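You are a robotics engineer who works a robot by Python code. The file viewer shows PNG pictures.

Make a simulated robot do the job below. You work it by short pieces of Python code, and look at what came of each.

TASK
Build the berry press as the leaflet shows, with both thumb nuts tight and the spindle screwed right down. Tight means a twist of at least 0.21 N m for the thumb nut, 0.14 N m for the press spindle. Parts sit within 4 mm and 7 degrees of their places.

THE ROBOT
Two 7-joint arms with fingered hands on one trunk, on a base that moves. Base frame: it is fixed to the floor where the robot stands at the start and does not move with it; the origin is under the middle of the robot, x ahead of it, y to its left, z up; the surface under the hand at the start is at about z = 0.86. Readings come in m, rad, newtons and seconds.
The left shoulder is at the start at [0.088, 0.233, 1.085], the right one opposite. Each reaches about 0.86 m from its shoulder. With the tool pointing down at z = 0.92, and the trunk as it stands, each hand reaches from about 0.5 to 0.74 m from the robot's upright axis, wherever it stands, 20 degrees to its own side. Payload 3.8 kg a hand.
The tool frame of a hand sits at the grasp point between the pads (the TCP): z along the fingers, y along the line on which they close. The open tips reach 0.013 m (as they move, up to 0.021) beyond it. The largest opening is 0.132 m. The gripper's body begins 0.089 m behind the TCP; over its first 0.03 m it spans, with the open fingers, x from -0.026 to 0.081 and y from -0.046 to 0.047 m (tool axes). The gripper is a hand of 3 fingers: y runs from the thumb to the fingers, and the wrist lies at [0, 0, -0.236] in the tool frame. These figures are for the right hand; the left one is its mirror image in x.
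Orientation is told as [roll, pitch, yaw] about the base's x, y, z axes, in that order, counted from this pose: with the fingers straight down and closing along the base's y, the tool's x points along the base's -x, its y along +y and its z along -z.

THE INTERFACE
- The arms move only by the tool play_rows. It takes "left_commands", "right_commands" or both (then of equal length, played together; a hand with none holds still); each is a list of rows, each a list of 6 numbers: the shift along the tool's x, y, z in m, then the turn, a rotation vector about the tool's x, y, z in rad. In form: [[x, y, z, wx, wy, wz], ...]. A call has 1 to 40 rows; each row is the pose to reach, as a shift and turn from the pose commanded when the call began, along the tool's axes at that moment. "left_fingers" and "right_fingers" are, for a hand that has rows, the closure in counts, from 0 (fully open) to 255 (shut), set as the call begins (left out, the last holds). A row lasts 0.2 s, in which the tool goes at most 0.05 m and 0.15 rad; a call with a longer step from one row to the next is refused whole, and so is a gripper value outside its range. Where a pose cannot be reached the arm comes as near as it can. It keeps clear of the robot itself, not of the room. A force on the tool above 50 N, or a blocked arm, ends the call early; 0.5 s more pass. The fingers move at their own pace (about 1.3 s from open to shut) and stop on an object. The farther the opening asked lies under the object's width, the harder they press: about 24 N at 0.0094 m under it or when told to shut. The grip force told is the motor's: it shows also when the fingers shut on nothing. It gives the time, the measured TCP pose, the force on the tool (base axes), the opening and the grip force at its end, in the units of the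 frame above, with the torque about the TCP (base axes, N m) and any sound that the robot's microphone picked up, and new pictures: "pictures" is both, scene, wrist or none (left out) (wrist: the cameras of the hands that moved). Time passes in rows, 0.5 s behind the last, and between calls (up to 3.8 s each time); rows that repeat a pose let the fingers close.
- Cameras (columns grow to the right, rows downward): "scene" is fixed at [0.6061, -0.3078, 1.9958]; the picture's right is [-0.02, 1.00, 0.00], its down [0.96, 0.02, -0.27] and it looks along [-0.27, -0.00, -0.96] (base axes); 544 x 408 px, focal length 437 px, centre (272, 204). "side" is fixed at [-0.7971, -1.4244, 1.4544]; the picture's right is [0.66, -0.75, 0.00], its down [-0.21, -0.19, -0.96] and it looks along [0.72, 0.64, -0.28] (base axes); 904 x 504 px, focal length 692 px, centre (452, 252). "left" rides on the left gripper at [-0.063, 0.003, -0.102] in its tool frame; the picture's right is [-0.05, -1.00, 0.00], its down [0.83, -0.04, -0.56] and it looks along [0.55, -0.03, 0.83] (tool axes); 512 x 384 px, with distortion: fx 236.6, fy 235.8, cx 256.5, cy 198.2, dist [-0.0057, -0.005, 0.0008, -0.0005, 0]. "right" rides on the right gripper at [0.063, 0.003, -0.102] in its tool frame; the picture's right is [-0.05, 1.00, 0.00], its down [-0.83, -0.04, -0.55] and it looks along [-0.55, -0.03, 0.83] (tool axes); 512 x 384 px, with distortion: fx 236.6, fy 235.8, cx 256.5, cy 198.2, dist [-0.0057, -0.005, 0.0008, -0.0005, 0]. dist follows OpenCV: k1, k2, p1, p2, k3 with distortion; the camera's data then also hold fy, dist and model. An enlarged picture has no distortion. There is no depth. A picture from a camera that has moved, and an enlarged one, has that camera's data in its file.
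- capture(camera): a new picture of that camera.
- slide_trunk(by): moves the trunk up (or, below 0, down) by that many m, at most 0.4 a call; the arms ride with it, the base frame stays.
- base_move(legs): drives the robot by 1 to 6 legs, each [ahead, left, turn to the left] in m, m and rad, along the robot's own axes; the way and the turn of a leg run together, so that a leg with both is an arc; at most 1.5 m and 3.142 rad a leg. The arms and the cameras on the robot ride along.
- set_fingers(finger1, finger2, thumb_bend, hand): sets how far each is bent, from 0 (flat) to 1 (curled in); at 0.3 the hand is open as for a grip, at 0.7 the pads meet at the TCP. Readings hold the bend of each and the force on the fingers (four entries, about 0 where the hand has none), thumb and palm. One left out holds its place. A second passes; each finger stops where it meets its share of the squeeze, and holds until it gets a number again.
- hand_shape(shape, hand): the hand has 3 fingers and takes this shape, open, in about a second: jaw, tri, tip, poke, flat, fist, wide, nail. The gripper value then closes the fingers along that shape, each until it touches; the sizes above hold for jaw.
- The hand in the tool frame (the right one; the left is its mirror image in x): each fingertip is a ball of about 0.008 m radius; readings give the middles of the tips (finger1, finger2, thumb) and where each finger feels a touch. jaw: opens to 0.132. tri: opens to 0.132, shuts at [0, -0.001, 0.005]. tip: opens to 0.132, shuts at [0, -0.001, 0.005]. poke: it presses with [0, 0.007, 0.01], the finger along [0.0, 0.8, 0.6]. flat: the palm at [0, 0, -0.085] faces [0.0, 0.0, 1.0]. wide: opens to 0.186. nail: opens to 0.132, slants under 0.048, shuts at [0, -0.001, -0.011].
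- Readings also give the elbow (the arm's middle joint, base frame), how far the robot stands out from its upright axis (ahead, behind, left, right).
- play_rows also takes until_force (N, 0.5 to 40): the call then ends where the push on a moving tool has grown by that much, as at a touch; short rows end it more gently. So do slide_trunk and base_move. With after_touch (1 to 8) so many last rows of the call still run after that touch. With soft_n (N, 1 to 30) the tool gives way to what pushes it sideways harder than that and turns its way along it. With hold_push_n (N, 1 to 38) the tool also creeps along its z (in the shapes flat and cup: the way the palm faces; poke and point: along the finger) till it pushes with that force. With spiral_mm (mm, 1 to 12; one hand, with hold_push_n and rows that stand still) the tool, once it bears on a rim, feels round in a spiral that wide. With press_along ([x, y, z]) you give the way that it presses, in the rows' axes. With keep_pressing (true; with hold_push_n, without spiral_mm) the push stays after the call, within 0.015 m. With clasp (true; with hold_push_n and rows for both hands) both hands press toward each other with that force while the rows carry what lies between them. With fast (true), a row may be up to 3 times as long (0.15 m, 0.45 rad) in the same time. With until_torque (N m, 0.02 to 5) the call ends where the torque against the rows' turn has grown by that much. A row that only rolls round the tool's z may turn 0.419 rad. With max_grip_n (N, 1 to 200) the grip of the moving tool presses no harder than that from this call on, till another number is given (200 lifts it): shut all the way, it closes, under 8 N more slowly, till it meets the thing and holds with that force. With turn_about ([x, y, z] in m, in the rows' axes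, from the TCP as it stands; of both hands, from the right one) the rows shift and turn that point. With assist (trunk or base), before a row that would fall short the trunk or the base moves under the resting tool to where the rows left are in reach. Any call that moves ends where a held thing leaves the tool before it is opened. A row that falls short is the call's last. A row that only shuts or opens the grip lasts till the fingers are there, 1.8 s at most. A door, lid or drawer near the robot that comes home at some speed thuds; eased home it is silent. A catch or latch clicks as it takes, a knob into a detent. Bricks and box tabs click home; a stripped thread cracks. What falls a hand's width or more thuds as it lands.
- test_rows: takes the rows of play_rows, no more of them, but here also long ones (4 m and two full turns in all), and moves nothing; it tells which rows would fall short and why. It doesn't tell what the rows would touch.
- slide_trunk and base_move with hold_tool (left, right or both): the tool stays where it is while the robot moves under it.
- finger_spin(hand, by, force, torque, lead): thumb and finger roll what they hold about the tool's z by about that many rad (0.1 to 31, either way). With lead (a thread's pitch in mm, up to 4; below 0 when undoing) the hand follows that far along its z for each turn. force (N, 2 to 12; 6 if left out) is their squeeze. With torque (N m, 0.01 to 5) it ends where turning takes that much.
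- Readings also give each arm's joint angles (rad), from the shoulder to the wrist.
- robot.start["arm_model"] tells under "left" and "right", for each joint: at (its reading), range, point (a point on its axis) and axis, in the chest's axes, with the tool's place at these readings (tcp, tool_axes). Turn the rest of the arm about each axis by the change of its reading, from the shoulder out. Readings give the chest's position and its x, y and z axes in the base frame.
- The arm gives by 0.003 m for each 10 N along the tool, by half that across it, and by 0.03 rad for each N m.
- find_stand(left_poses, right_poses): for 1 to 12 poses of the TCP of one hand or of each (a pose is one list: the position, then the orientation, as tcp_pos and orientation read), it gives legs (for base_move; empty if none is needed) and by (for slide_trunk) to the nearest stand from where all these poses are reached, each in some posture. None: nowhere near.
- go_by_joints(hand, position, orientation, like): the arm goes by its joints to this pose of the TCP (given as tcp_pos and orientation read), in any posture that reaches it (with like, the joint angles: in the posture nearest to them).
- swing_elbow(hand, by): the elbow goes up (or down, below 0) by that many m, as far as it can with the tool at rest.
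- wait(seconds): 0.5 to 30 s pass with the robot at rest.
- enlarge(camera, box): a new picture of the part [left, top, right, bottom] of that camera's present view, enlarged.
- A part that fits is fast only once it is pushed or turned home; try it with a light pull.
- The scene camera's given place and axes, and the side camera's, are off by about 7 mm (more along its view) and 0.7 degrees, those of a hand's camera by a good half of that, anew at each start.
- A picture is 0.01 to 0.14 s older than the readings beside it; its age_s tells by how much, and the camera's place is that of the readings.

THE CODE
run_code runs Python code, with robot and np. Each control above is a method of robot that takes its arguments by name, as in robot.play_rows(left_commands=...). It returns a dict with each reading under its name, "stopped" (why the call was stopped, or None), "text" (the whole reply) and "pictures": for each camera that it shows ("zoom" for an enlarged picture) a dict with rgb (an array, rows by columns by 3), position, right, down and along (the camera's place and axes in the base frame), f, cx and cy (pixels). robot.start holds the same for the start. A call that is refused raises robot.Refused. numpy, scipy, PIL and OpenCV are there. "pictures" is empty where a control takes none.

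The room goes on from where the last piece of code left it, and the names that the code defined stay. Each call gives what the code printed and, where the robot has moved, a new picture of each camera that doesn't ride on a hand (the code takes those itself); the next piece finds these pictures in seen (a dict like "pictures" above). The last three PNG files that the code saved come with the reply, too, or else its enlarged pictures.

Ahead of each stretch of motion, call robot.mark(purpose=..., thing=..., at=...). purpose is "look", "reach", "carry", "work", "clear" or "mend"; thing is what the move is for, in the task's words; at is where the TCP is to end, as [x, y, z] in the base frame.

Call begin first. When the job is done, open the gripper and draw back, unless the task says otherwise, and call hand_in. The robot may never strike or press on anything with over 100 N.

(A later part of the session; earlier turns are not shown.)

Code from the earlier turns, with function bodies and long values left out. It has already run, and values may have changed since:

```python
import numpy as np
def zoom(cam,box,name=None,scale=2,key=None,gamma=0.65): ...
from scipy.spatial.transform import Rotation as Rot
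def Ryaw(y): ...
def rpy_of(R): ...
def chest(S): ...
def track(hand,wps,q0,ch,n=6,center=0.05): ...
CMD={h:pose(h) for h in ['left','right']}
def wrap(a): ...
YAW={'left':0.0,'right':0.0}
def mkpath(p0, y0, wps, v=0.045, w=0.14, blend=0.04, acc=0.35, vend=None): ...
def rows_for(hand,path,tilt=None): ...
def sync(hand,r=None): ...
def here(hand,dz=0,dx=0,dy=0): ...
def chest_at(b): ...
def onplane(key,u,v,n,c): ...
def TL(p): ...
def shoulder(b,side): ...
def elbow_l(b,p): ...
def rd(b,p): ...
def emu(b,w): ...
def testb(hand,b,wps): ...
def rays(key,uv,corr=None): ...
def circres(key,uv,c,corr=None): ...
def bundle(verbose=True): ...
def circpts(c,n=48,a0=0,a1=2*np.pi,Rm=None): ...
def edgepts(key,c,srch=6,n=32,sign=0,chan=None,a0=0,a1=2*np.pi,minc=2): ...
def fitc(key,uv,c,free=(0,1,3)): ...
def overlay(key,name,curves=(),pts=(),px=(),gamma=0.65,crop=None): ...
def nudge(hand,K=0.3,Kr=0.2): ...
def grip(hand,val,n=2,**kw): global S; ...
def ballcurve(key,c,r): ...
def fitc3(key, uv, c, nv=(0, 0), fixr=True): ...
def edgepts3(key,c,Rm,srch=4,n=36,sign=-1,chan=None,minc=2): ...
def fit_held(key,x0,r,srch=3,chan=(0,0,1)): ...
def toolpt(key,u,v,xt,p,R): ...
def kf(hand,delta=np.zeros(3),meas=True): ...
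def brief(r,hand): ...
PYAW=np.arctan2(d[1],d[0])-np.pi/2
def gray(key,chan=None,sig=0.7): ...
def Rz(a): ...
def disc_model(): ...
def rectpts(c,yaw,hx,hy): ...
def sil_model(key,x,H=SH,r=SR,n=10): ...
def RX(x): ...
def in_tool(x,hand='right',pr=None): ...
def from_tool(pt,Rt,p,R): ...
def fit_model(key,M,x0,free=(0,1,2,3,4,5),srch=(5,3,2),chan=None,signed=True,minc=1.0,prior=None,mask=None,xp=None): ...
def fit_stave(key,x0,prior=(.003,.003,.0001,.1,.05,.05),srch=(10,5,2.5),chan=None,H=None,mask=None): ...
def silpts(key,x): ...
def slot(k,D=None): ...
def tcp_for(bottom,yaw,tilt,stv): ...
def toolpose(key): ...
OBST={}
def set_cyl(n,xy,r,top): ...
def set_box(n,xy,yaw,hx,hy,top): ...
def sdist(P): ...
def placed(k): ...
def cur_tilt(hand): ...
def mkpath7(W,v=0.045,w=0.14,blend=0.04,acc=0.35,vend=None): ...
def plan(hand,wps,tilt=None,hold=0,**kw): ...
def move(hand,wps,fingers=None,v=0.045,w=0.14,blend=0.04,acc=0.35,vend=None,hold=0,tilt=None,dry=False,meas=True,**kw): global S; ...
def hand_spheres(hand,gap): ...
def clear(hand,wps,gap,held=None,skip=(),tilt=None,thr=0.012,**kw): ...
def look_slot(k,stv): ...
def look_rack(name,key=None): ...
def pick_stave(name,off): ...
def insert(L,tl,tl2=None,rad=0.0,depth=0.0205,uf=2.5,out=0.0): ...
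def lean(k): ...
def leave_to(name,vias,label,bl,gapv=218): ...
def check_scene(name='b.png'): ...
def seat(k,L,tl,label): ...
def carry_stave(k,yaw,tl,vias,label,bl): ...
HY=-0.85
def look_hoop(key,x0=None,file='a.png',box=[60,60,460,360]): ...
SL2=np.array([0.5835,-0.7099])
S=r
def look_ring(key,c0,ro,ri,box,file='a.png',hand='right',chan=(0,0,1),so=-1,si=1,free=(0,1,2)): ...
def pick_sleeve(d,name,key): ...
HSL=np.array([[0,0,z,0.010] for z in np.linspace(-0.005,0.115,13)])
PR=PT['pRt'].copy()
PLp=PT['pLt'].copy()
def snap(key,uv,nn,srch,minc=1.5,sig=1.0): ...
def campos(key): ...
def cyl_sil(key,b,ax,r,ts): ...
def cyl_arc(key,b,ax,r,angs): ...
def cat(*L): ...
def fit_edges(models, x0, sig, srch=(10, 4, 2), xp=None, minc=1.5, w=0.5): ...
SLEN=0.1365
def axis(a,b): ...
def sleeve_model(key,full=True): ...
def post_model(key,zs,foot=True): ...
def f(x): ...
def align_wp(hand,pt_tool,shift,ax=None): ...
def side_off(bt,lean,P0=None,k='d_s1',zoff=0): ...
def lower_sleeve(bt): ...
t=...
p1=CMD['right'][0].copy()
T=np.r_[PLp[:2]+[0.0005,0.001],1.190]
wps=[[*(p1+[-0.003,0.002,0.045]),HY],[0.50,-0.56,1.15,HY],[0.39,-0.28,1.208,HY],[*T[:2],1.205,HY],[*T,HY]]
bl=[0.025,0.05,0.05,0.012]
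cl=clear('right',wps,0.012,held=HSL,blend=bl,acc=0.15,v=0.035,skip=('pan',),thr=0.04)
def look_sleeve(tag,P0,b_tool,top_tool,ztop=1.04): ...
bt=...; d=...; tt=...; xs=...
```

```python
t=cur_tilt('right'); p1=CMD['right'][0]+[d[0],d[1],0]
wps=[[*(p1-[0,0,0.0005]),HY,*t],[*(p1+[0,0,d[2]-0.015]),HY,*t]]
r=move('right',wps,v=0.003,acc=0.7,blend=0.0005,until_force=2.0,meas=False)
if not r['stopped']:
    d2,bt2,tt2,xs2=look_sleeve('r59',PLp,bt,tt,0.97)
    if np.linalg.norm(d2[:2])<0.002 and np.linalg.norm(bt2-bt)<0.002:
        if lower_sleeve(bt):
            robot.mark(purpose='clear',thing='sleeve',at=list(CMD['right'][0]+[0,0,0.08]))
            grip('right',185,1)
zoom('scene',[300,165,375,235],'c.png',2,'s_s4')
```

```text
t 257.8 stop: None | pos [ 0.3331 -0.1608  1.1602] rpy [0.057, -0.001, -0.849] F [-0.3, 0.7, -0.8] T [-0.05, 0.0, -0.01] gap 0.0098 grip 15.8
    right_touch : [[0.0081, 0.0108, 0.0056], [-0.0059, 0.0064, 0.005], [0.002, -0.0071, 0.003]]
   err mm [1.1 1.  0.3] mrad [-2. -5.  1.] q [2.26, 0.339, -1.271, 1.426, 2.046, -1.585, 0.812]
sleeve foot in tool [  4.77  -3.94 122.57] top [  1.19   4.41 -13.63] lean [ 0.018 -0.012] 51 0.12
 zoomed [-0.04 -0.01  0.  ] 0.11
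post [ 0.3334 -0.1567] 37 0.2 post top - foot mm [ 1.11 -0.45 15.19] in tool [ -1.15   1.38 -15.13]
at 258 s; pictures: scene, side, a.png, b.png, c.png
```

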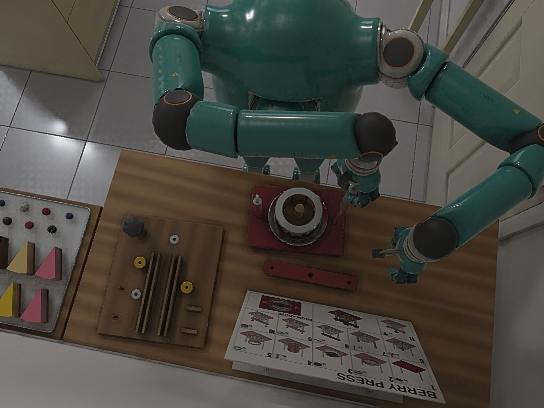

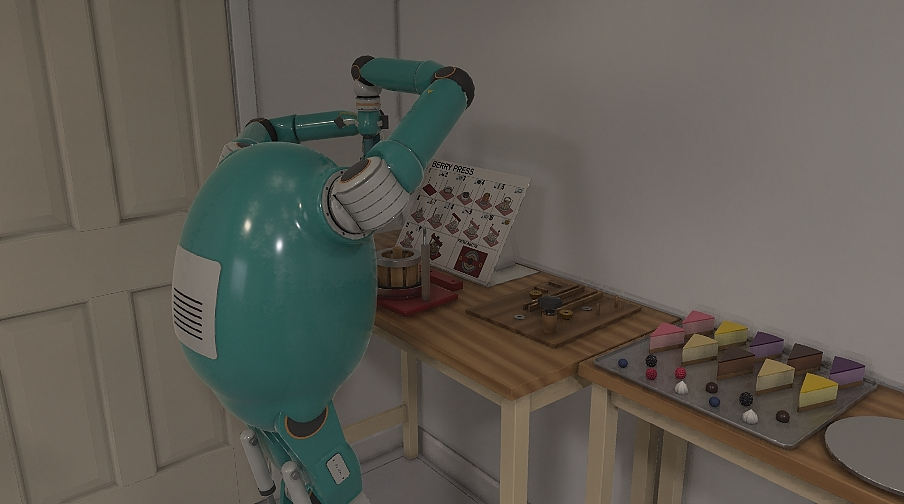

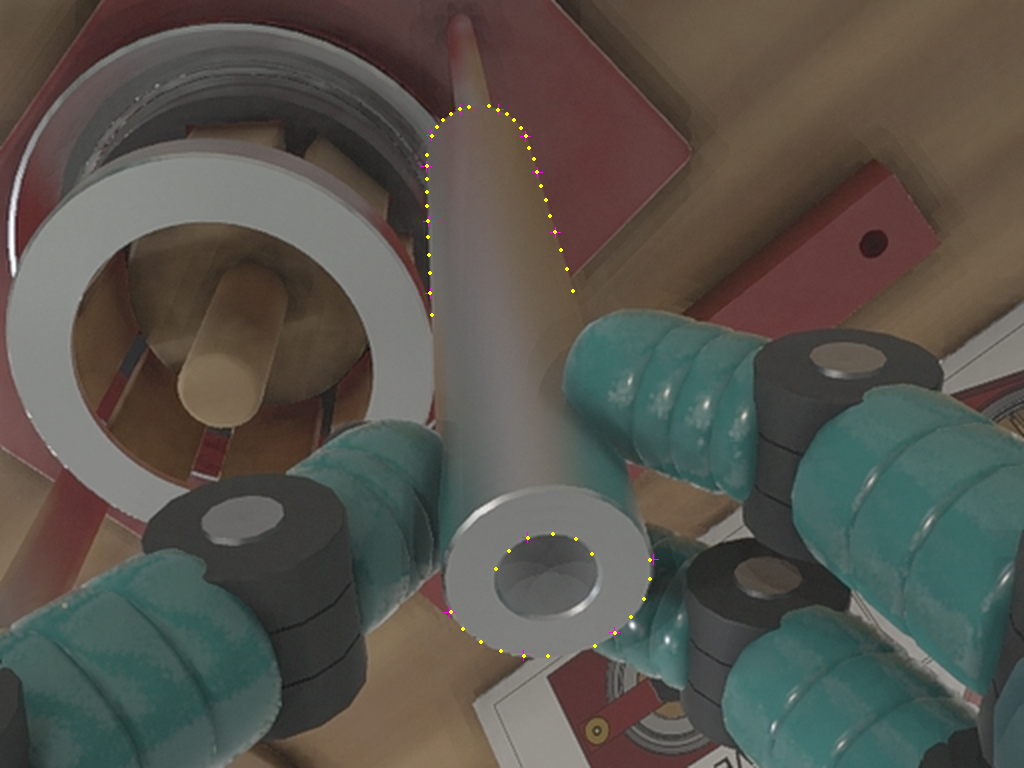

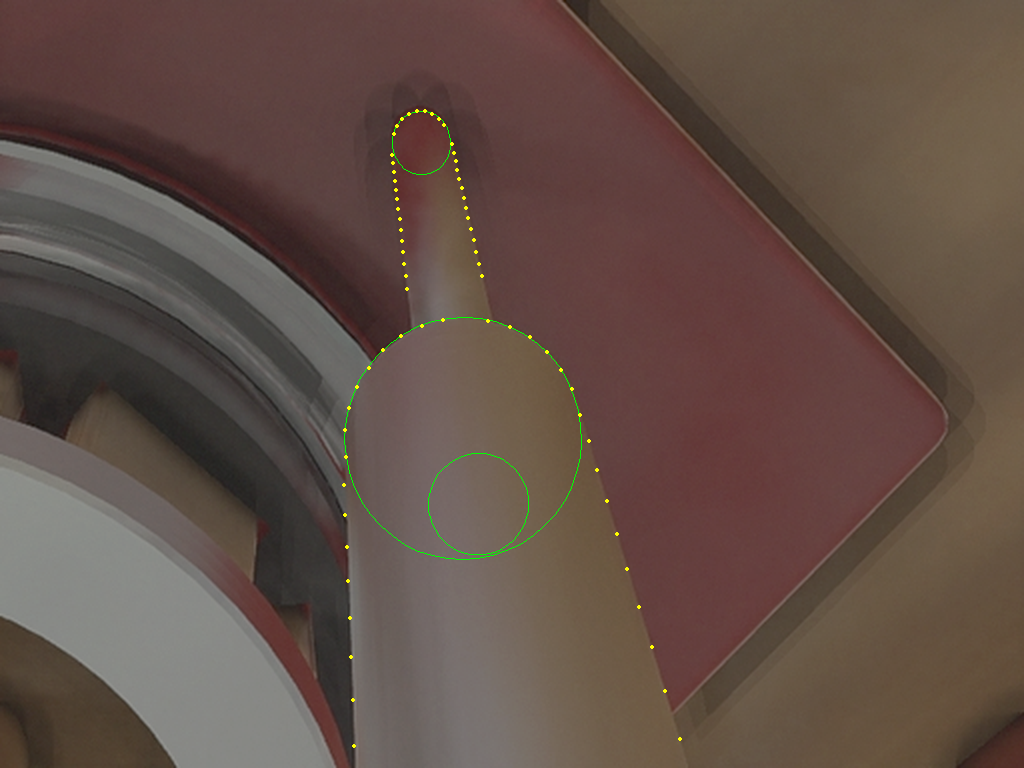

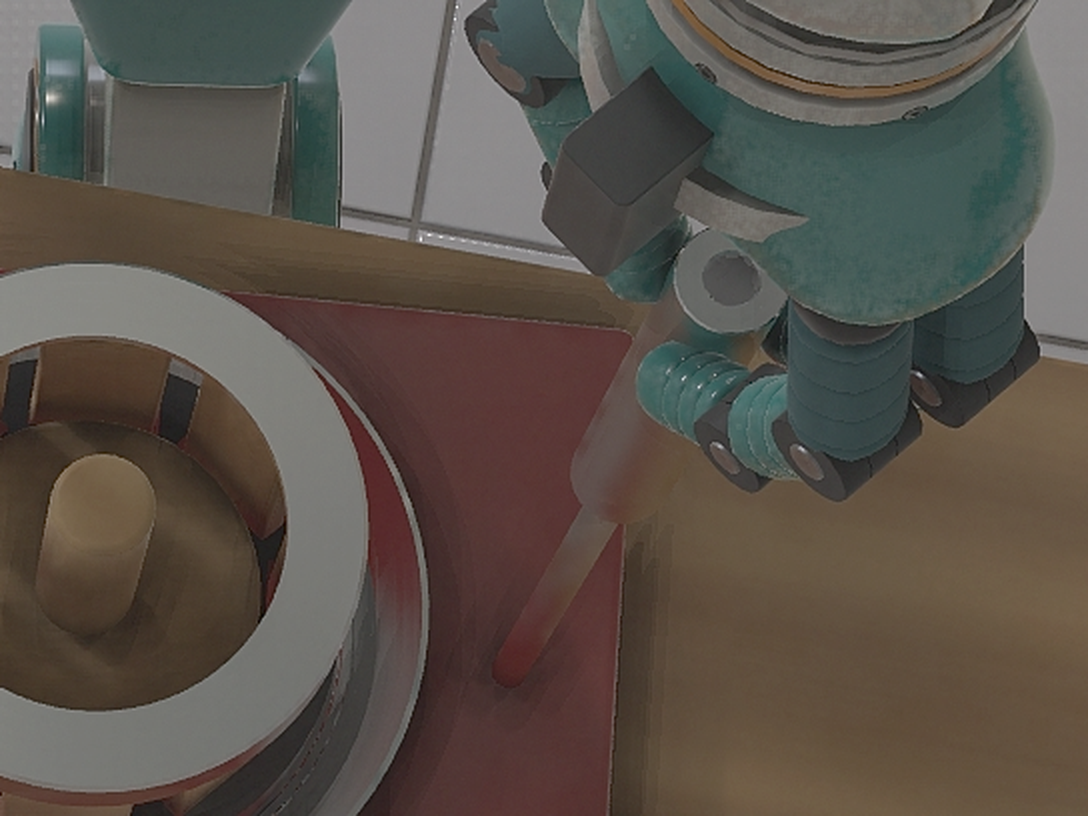

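```python
def lower_sleeve(bt,sh):
    t=cur_tilt('right'); p1=CMD['right'][0]+[*sh,0]; y=YAW['right']; zf=0.877+bt[2]
    r=move('right',[[*p1[:2],p1[2]-0.015,y,*t],[*p1[:2],zf+0.008,y,*t]],v=0.014,acc=0.3,blend=0.005,meas=False)
    if r['stopped'] or abs(r['right_force'][2])>4: return False
    r=move('right',[[*p1[:2],zf-0.004,y,*t]],v=0.003,acc=0.7,until_force=2.5,meas=False)
    print('foot z',r['right_tcp_pos'][2]-bt[2]); return r['right_tcp_pos'][2]-bt[2]<0.8815
if lower_sleeve(bt,[-0.0013,0.0011]):
    robot.mark(purpose='clear',thing='sleeve',at=list(CMD['right'][0]+[0,0,0.08]))
    grip('right',185,1)
zoom('right',[176,85,336,245],'a.png',2,'r60_s')
zoom('scene',[125,215,215,315],'c.png',2,'s_parts')
```

```text
t 261.0 stop: None | pos [ 0.3318 -0.1622  1.0065] rpy [0.057, -0.001, -0.849] F [1.0, -0.3, -1.5] T [0.0, -0.03, 0.0] gap 0.0099 grip 16.5
    right_touch : [[0.0108, 0.0098, 0.0049], [-0.0048, 0.0055, 0.0042], [0.0021, -0.0064, 0.0028]]
   err mm [ 1.1 -1.5 -0.9] mrad [-2. -5.  1.] q [2.066, 0.271, -1.459, 1.609, 1.838, -1.323, 0.934]
 t 262.4 stop: None | pos [ 0.3322 -0.1603  0.9946] rpy [0.057, -0.001, -0.849] F [0.4, -0.7, -1.0] T [0.01, 0.03, 0.0] gap 0.0103 grip 15.8
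    right_touch : [[0.0101, 0.0104, 0.005], [-0.0048, 0.0049, 0.0052], [0.0018, -0.007, 0.0035]]
   err mm [ 1.5  0.4 -0.8] mrad [-2. -5.  1.] q [2.049, 0.262, -1.473, 1.613, 1.819, -1.307, 0.941]
foot z 0.8721649000294782
 t 263.8 stop: None | pos [ 0.332  -0.1603  0.9945] rpy [0.057, -0.001, -0.849] F [0.32, 0.02, -0.03] T [0.02, 0.01, 0.03] gap 0.0353 grip 0.1
   tips [[0.0122, 0.0264, 0.0053], [-0.0114, 0.0265, 0.0045], [0.0002, -0.027, 0.0047]] ff [0.0, 0.0, 0.1, 0.0, 0.0, 0.0] bend [0.59, 0.59, 0.59]
at 264 s; pictures: scene, side, a.png, c.png
```

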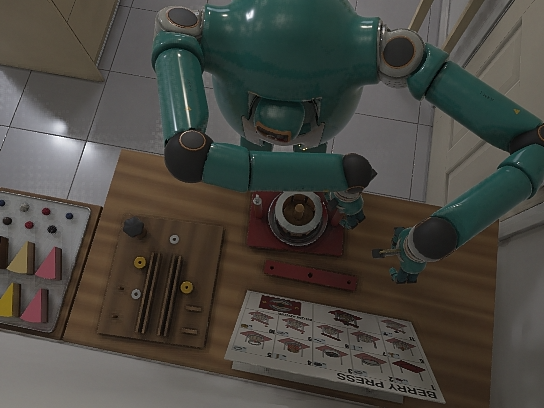

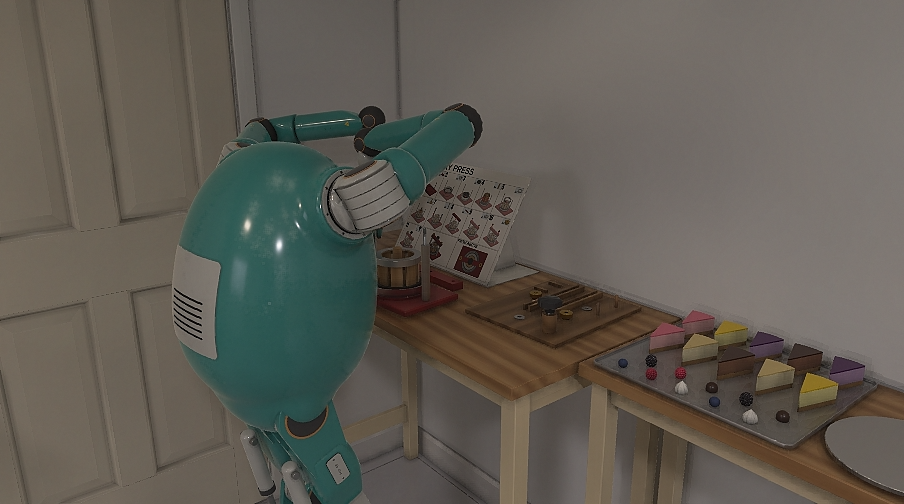

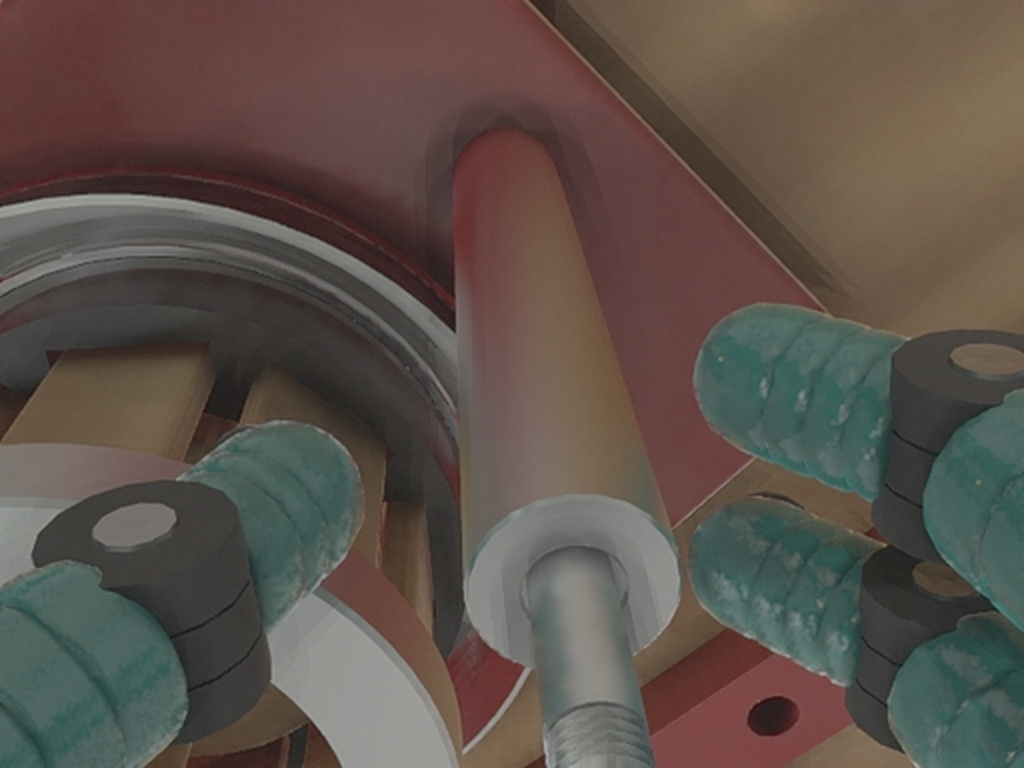

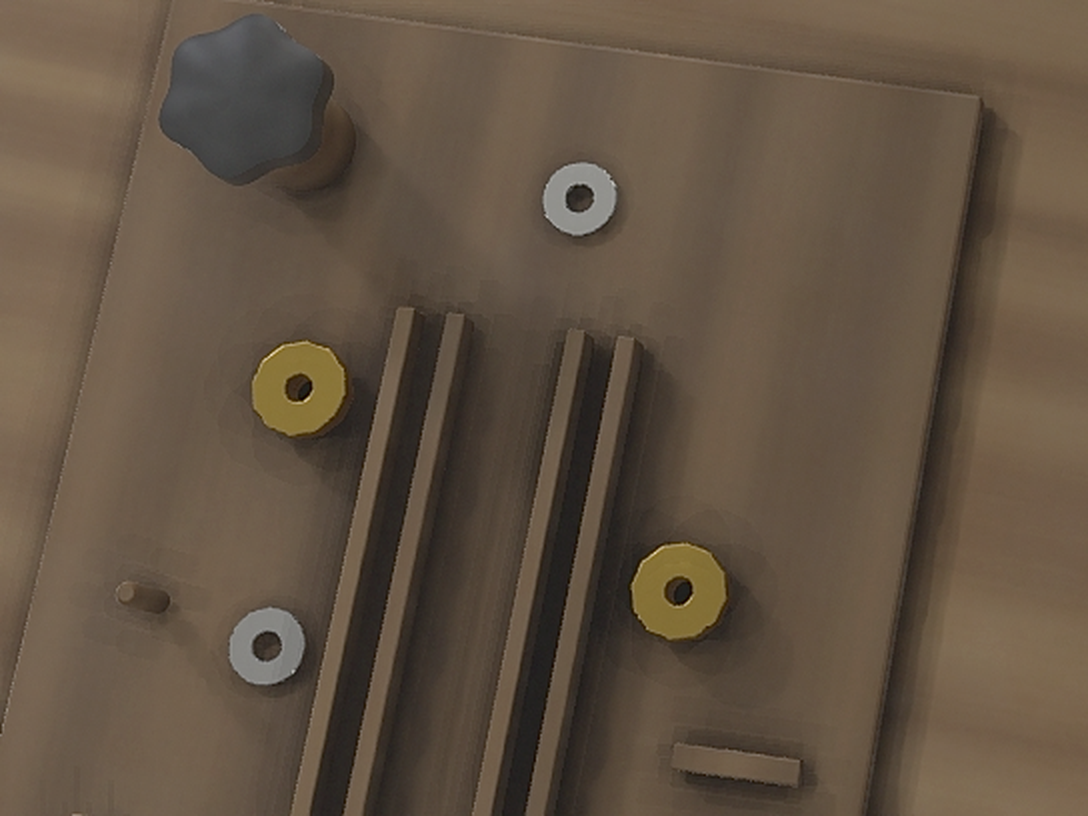

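```python
set_cyl('slL',PLp[:2],0.010,1.0145)
W1=np.array([0.3835,-0.5782]); W2=np.array([0.5274,-0.6651]); N1=np.array([0.5094,-0.5349]); N2=np.array([0.4482,-0.6595])
p1=CMD['right'][0].copy(); t=cur_tilt('right')
wps=[[p1[0],p1[1],1.085,HY,*t],[0.385,-0.30,1.09,HY],[0.39,-0.50,1.07,HY],[*W1,0.975,HY]]; bl=[0.015,0.05,0.05]
cl=clear('right',wps,0.0355,blend=bl,acc=0.25,skip=('pan',),thr=0.03)
if cl>0.002 and move('right',wps,blend=bl,acc=0.25,dry=True):
    robot.mark(purpose='reach',thing='washer',at=[*W1,0.875])
    move('right',wps,blend=bl,acc=0.25)
    BC=np.array([0.4725,-0.2206]); BY=-np.pi/2-0.175
    wps=[[0.468,-0.19,1.01,BY+0.03],[*BC,0.96,BY],[*BC,0.905,BY]]; bl=[0.04,0.03]
    cl=clear('left',wps+[[*BC,0.8755,BY]],0.05,blend=bl+[0.01],acc=0.25,thr=0.03)
    track('left',wps+[[*BC,0.8755,BY],[*BC,1.08,BY],[0.3238,-0.2551,1.08,-np.pi/2+PYAW]],S['left_joint angles'],chest(S))
    if cl>0.002 and move('left',wps,blend=bl,acc=0.25,dry=True):
        robot.mark(purpose='reach',thing='beam',at=[*BC,0.8755])
        move('left',wps,blend=bl,acc=0.25,fingers=160)
        zoom('left',[136,20,376,300],'a.png',2,'l61_b')
        zoom('scene',[245,175,375,300],'t1.png',2,'s_b1')
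zoom('side',[385,205,475,325],'c.png',2,'d_b1')
```

```text
clearance mm: {'pLt': (9.8, 4), 'hoop': (23.2, 1), 'slL': (4.7, 1)} rows 16
  test 16 every row is in reach
 t 267.4 stop: None | pos [ 0.3844 -0.5791  0.9758] rpy [0.003, -0.001, -0.85] F [0.7, -0.5, 0.0] T [-0.02, -0.01, 0.01] gap 0.0359 grip 0.1
   err mm [ 0.9 -0.9  0.8] mrad [ 1. -3.  0.] q [1.684, 1.388, -1.499, 2.047, 1.737, -1.363, 0.195]
  clearance mm: {'pan': (22.0, 10), 'leaflet': (24.0, 10)} rows 10
[ 0.468  -0.19    1.01   -1.7158] [ 1.66  0.96 -1.25  1.75 -1.44  1.59 -2.06] err 0.0 m 0.41 elbow [0.34 0.08 1.24]
[ 0.4725 -0.2206  0.96   -1.7458] [ 1.67  0.86 -1.38  1.7  -1.48  1.46 -2.06] err 0.0 m 0.54 elbow [0.35 0.05 1.23]
[ 0.4725 -0.2206  0.905  -1.7458] [ 1.62  0.83 -1.47  1.68 -1.54  1.35 -2.05] err 0.0 m 0.65 elbow [0.36 0.05 1.2 ]
[ 0.4725 -0.2206  0.8755 -1.7458] [ 1.59  0.8  -1.52  1.66 -1.57  1.3  -2.05] err 0.0 m 0.71 elbow [0.36 0.04 1.19]
[ 0.4725 -0.2206  1.08   -1.7458] [ 1.93  0.91 -1.41  1.63 -1.24  1.58 -2.12] err 0.0 m 0.43 elbow [0.34 0.05 1.31]
[ 0.3238 -0.2551  1.08   -1.6566] [ 2.09  0.94 -1.43  2.11 -1.12  1.42 -1.58] err 0.0 m 0.4 elbow [0.32 0.04 1.35]
  test 9 every row is in reach
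 t 269.7 stop: None | pos [ 0.4733 -0.2205  0.9039] rpy [-0.006, 0.003, -1.739] F [0.6, 0.3, -0.6] T [0.02, -0.01, 0.04] gap 0.0485 grip 0.2
   err mm [ 0.8  0.1 -1.1] mrad [4. 5. 7.] q [1.408, 0.771, -1.171, 1.67, -1.705, 1.578, -2.065]
at 270 s; pictures: scene, side, a.png, t1.png, c.png
```

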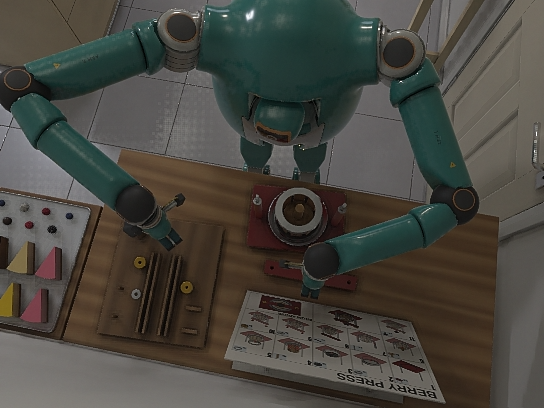

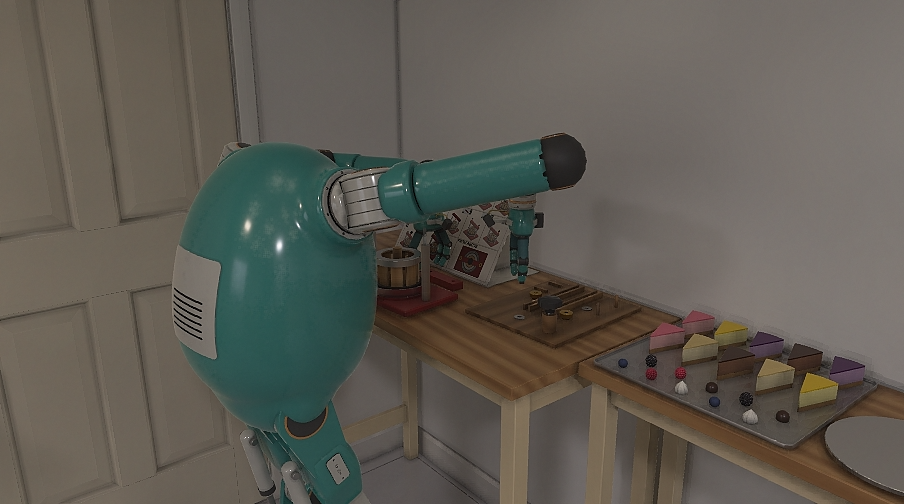

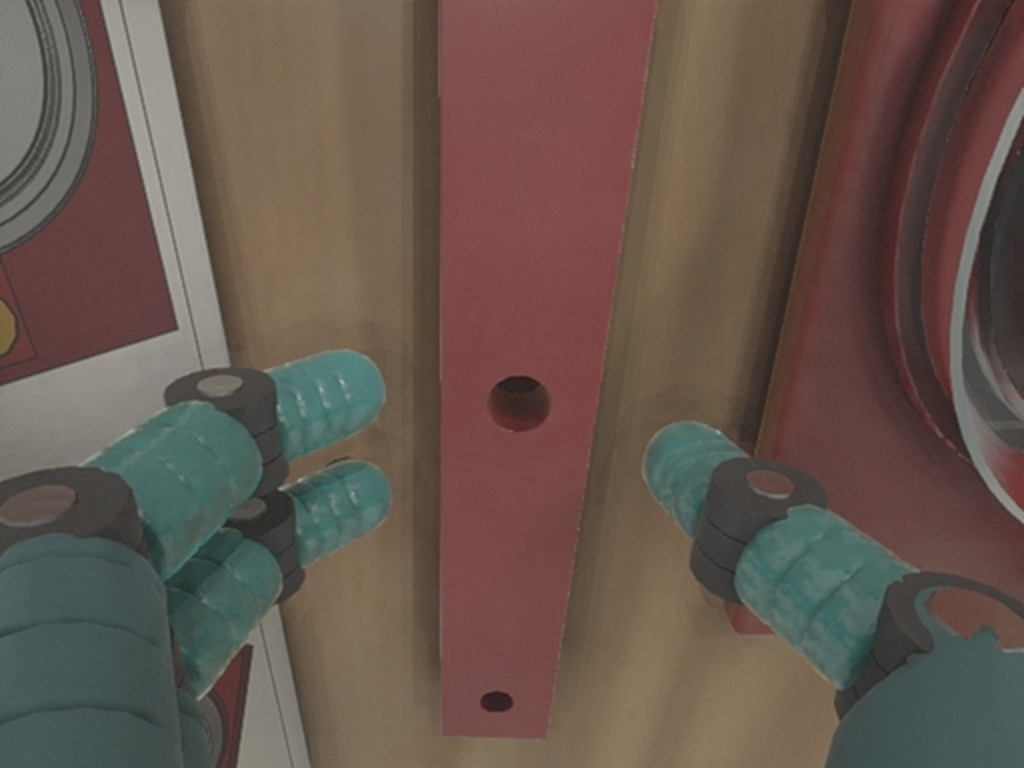

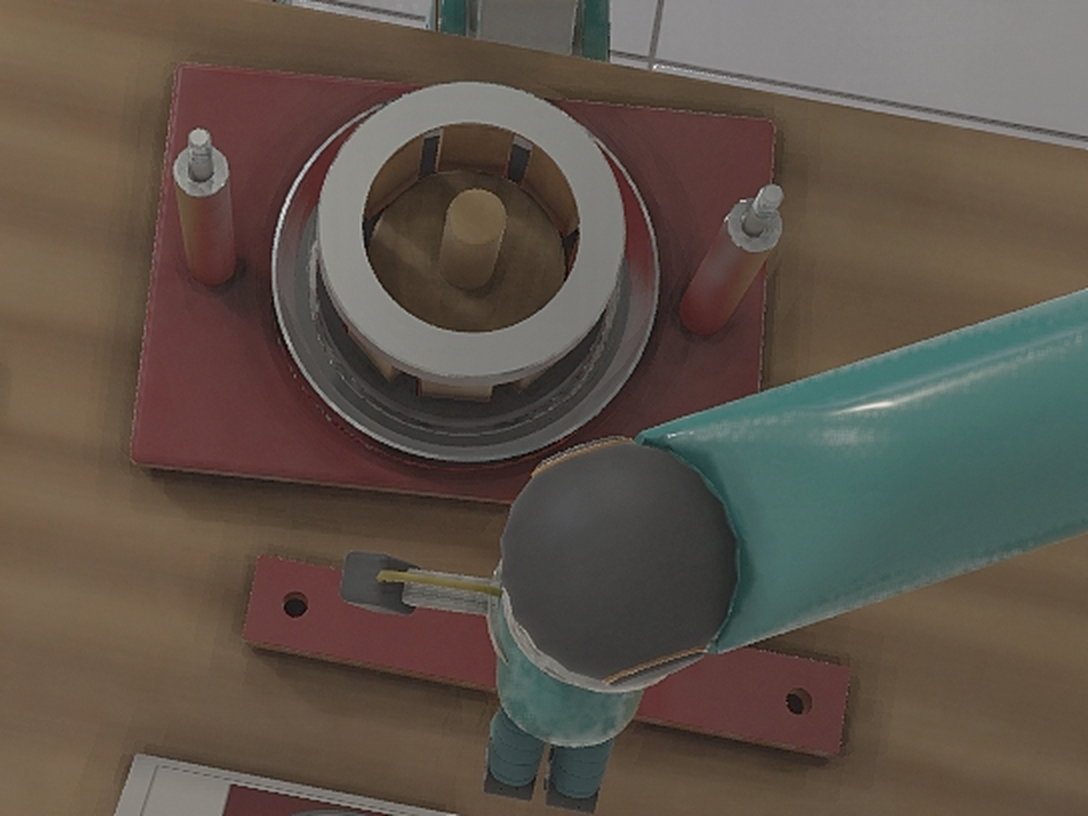

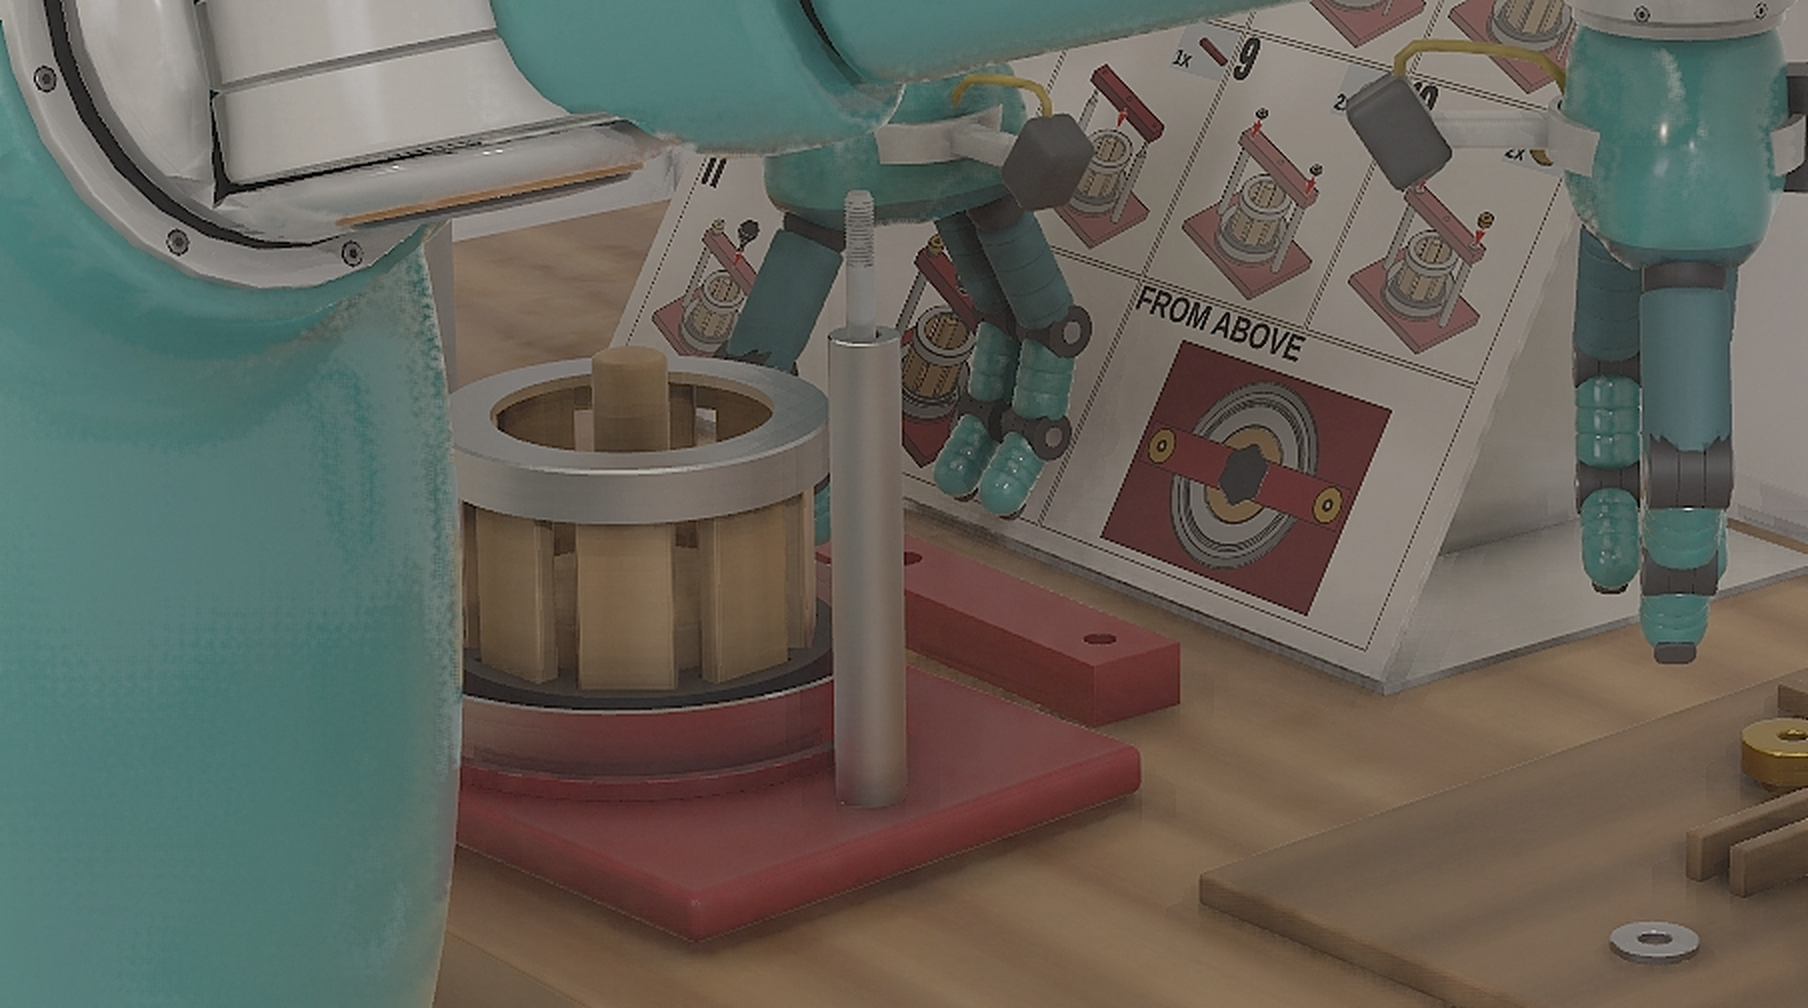

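```python
BD=dict(w=0.0170,l=0.1175,rc=0.0068,re=0.005,s=0.1)
def BR(x): return Rot.from_rotvec([x[3],x[4],0]).as_matrix()@Rz(x[5])
def beam_pts(x,parts,D=None):
    D=D or BD; P=[];T=[]
    def circ(cy,r,n=14):
        for a in np.linspace(0,2*np.pi,n,endpoint=False): P.append([r*np.cos(a),cy+r*np.sin(a),0]); T.append([-np.sin(a),np.cos(a),0])
    for pt in parts:
        if pt=='C': circ(0,D['rc'],18)
        elif pt=='L': circ(D['s'],D['re'])
        elif pt=='R': circ(-D['s'],D['re'])
        elif pt in('eL','eR'):
            for u in np.linspace(-0.012,0.012,6): P.append([u,D['l']*(1 if pt=='eL' else -1),0]); T.append([1,0,0])
        else:
            sg,y0,y1,n=pt
            for u in np.linspace(y0,y1,n): P.append([sg*D['w'],u,0]); T.append([0,1,0])
    R=BR(x); return np.array(x[:3])+np.array(P)@R.T,np.array(T,float)@R.T
LP=['C','L','eL',(1,-0.065,0.11,22),(-1,-0.065,0.11,22)]
key='l61_b'; p,R=toolpose(key); off=p-CMD['left'][0]
def mk(x): return dict(w=x[6],l=x[7],rc=x[8],re=x[9],s=0.1)
x0=[*(BC+off[:2]),0.8789+off[2],0,0,-0.175,0.017,0.1175,0.0068,0.005]
x,E,e=fit_edges({key:lambda x:beam_pts(x,LP,mk(x))},x0,[.003,.003,.001,.003,.003,.02,.002,.003,.001,.001],srch=(8,4,2)); print(x,len(e),np.median(np.abs(e)),'rel',(x[:3]-p)*1000, rpy_of(R))
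overlay(key,'a.png',px=E[key],pts=beam_pts(x,LP,mk(x))[0][::5]); xb=x.copy()
SP=['L','R','eL','eR',(-1,0.07,0.11,5),(-1,-0.112,-0.095,4)]
x,E,e=fit_edges({'s_b1':lambda x:beam_pts(x,['L','R'],dict(BD,s=x[6],re=x[7]))},[*BC,0.8789,0,0,-0.175,0.1,0.005],[.003,.003,.00001,.00001,.00001,.02,.001,.001],srch=(3,2,1.5)); print(x,np.median(np.abs(e)))
overlay('s_b1','t1.png',px=E['s_b1'])
```

```text
[ 0.4719 -0.2207  0.8783  0.0003  0.     -0.1721  0.017   0.1175  0.0067  0.0049] 82 0.15715656947723777 rel [ -0.2772  -1.8608 -25.1782] [-0.0053  0.0035 -1.7384]
[ 0.4716 -0.2206  0.8789  0.      0.     -0.1736  0.1003  0.005 ] 0.20072419623633606
at 270 s; pictures: a.png, t1.png
```

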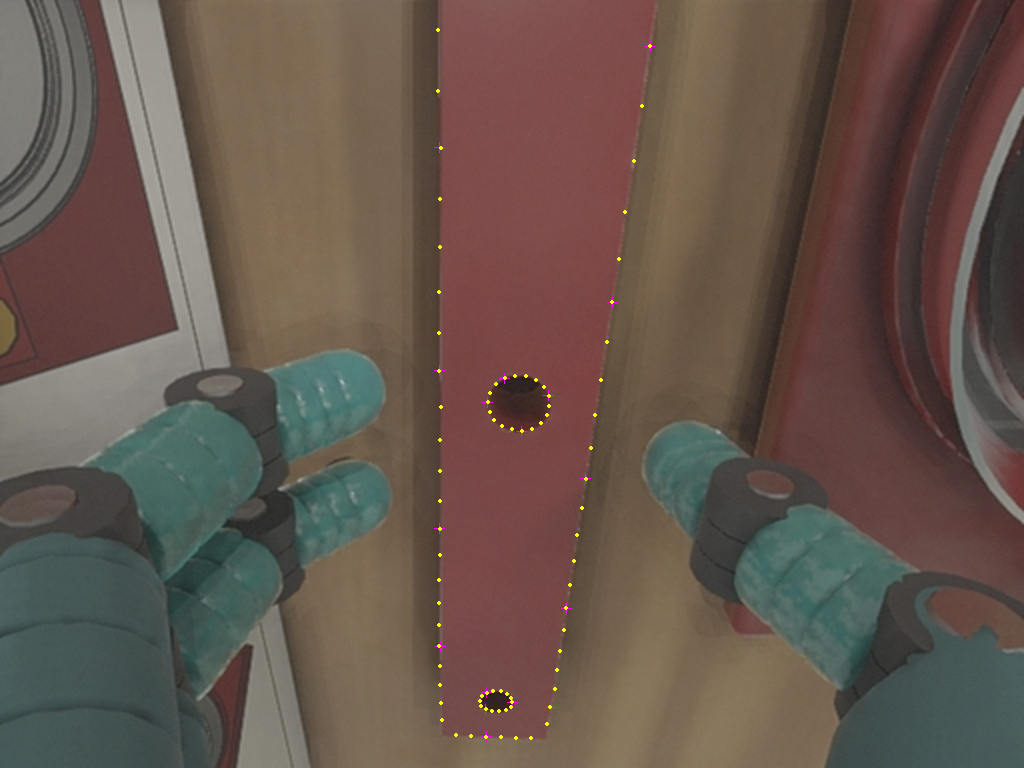

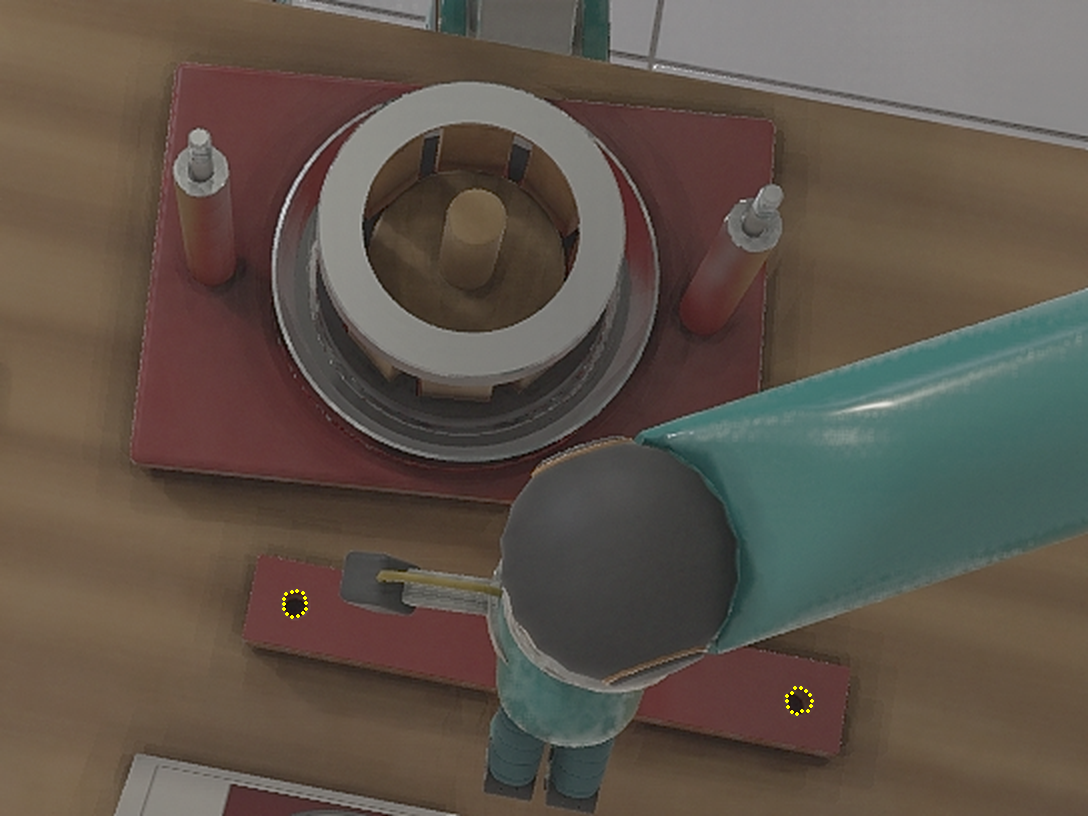

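```python
BD.update(rc=0.0067,re=0.0049)
tg=CMD['left'][0]+(xb[:3]-p)+[0,0,-0.0034]+Ryaw(BY)@[0,0.001,0]
move('left',[[*tg,BY-0.003]],v=0.015,meas=False)
r=grip('left',255,4,max_grip_n=22)
def look_beam(key,bt=None,file='a.png',srch=(8,4,2)):
    zoom('left',[136,20,376,320],file,2,key); p,R=toolpose(key)
    if bt is None: x0=[*(p+R@[0,-0.001,-0.0034]),0,0,rpy_of(R)[2]+np.pi/2]
    else: x0=from_tool(*bt,p,R)
    parts=['C','L','eL',(1,-0.062,-0.028,8),(-1,-0.062,-0.018,10),(1,0.06,0.11,6),(-1,0.05,0.11,7)]
    x,E,e=fit_edges({key:lambda x:beam_pts(x,parts)},x0,[.003,.003,.002,.03,.03,.03],srch=srch)
    overlay(key,file,px=E[key],pts=beam_pts(x,parts)[0][::5])
    bt=(R.T@(x[:3]-p),R.T@BR(x)); print('beam',x,len(e),np.median(np.abs(e)).round(2),'in tool mm',(bt[0]*1000).round(2)); return x,bt
xb,bt=look_beam('l62_b')
```

```text
t 270.7 stop: None | pos [ 0.4748 -0.2207  0.8762] rpy [-0.006, 0.003, -1.747] F [-0.6, 0.2, 0.1] T [0.0, 0.01, -0.02] gap 0.0485 grip 0.1
   err mm [1.3 1.8 0.3] mrad [4. 5. 2.] q [1.374, 0.747, -1.199, 1.644, -1.747, 1.536, -2.082]
 t 272.5 stop: None | pos [ 0.4749 -0.2209  0.8757] rpy [-0.004, 0.003, -1.747] F [0.35, -0.14, -0.11] T [-0.03, -0.05, 0.01] gap 0.0303 grip 21.9
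    left_touch : [[-0.0118, 0.0147, 0.0053], [0.0123, 0.0134, 0.0047], [0.0001, -0.0207, 0.0028]]
   tips [[-0.0106, 0.0193, 0.0044], [0.0121, 0.0196, 0.0044], [0.0001, -0.0251, 0.0029]] ff [10.4, 9.5, 0.1, 0.0, 18.8, 0.1] bend [0.63, 0.63, 0.59]
beam [ 0.4715 -0.2203  0.8805 -0.002  -0.0021 -0.1741] 62 0.19 in tool mm [-0.02 -2.   -3.26]
at 273 s; pictures: scene, side, a.png
```

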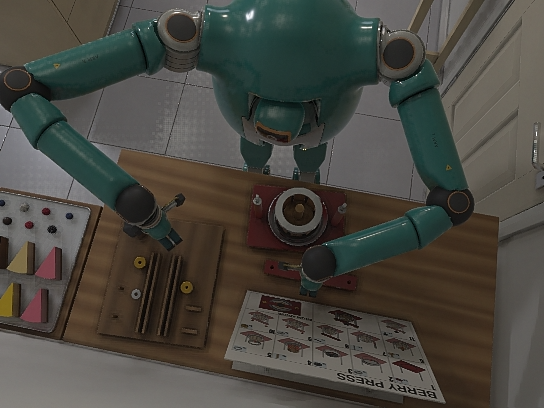

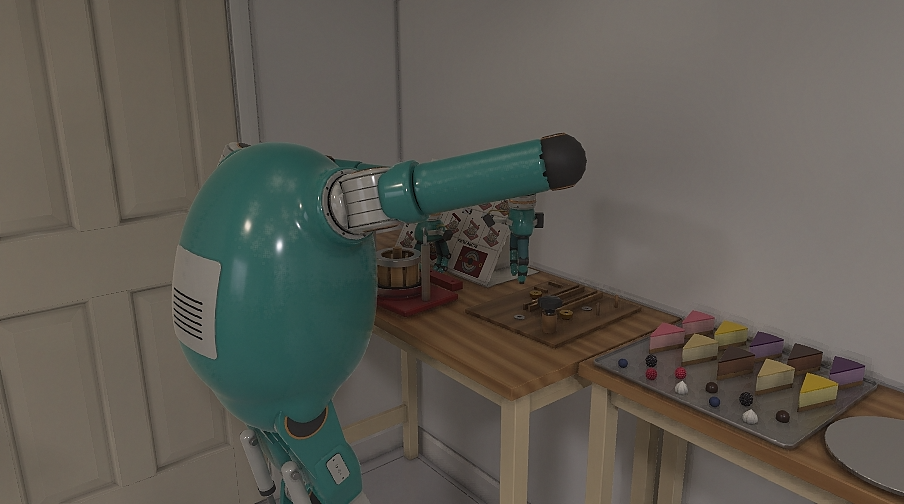

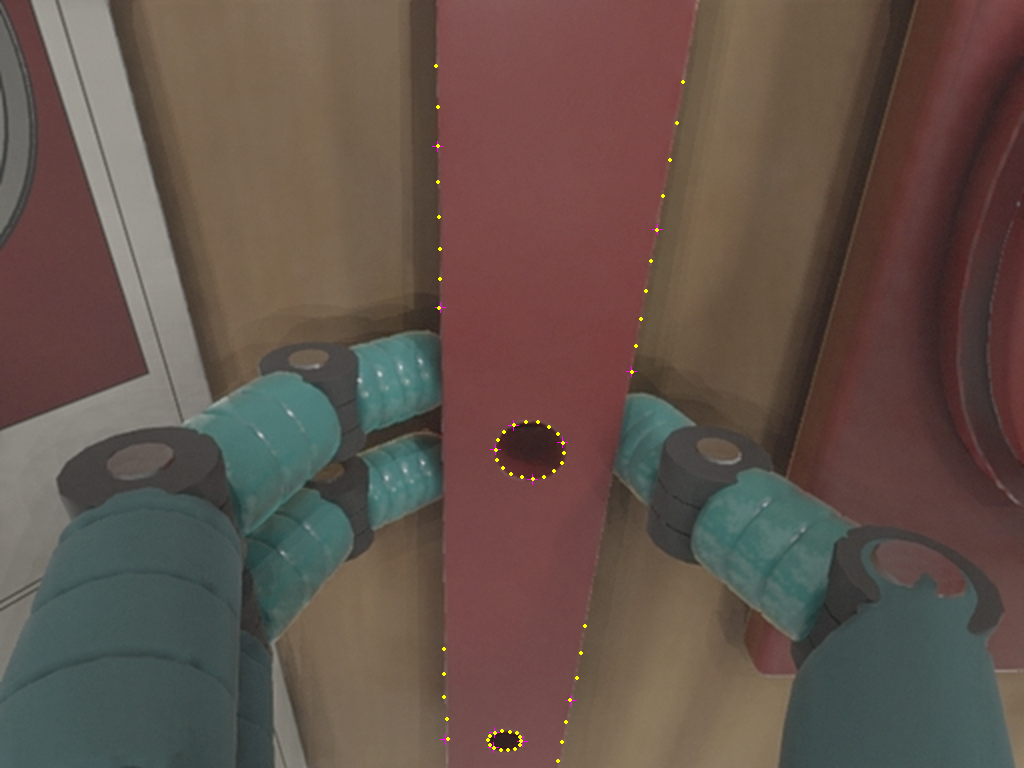

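```python
HB=np.array([[x_,y_,0.007,0.012] for x_ in np.linspace(-0.108,0.108,19) for y_ in(-0.009,0.005)])
PC=(PR+PLp)/2; FY=YAW['left']+(PYAW-xb[5])
T=np.r_[PC[:2]-(Ryaw(FY)@bt[0])[:2],1.078]; p1=CMD['left'][0].copy(); y0=YAW['left']
wps=[[*(p1+[0,0,0.06]),y0],[0.425,-0.232,1.095,(y0+FY)/2],[*T[:2],1.095,FY],[*T,FY]]; bl=[0.04,0.04,0.014]
cl=clear('left',wps,0.031,held=HB,blend=bl,acc=0.15,v=0.03,skip=(),thr=0.03)
if cl>0.004 and move('left',wps,blend=bl,acc=0.15,v=0.03,dry=True):
    robot.mark(purpose='carry',thing='beam',at=[*T[:2],1.028])
    move('left',wps,blend=bl,acc=0.15,v=0.03,meas='load')
    xb,bt=look_beam('l63_b',bt)
    zoom('scene',[245,165,365,255],'t1.png',2,'s_b2'); zoom('side',[385,200,455,270],'c.png',2,'d_b2')
```

```text
clearance mm: {'pRt': (6.4, 17), 'pLt': (6.4, 17), 'pan': (24.9, 1), 'leaflet': (28.0, 1)} rows 17
  test 17 every row is in reach
 t 276.2 stop: None | pos [ 0.3256 -0.2561  1.0785] rpy [-0.003, -0.002, -1.663] F [-0.3, 0.7, -5.2] T [-0.01, 0.01, -0.01] gap 0.0301 grip 22.4
    left_touch : [[-0.0123, 0.0138, 0.0058], [0.0126, 0.0143, 0.0049], [-0.0004, -0.0196, 0.0032]]
   err mm [-0.2 -0.8  0.5] mrad [-2.  3. -3.] q [1.819, 0.864, -1.108, 2.096, -1.244, 1.667, -1.496]
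beam [ 0.3242 -0.2538  1.0808  0.0002 -0.0054 -0.0901] 60 0.22 in tool mm [ 0.3  -1.99 -2.26]
at 276 s; pictures: scene, side, a.png, t1.png, c.png
```

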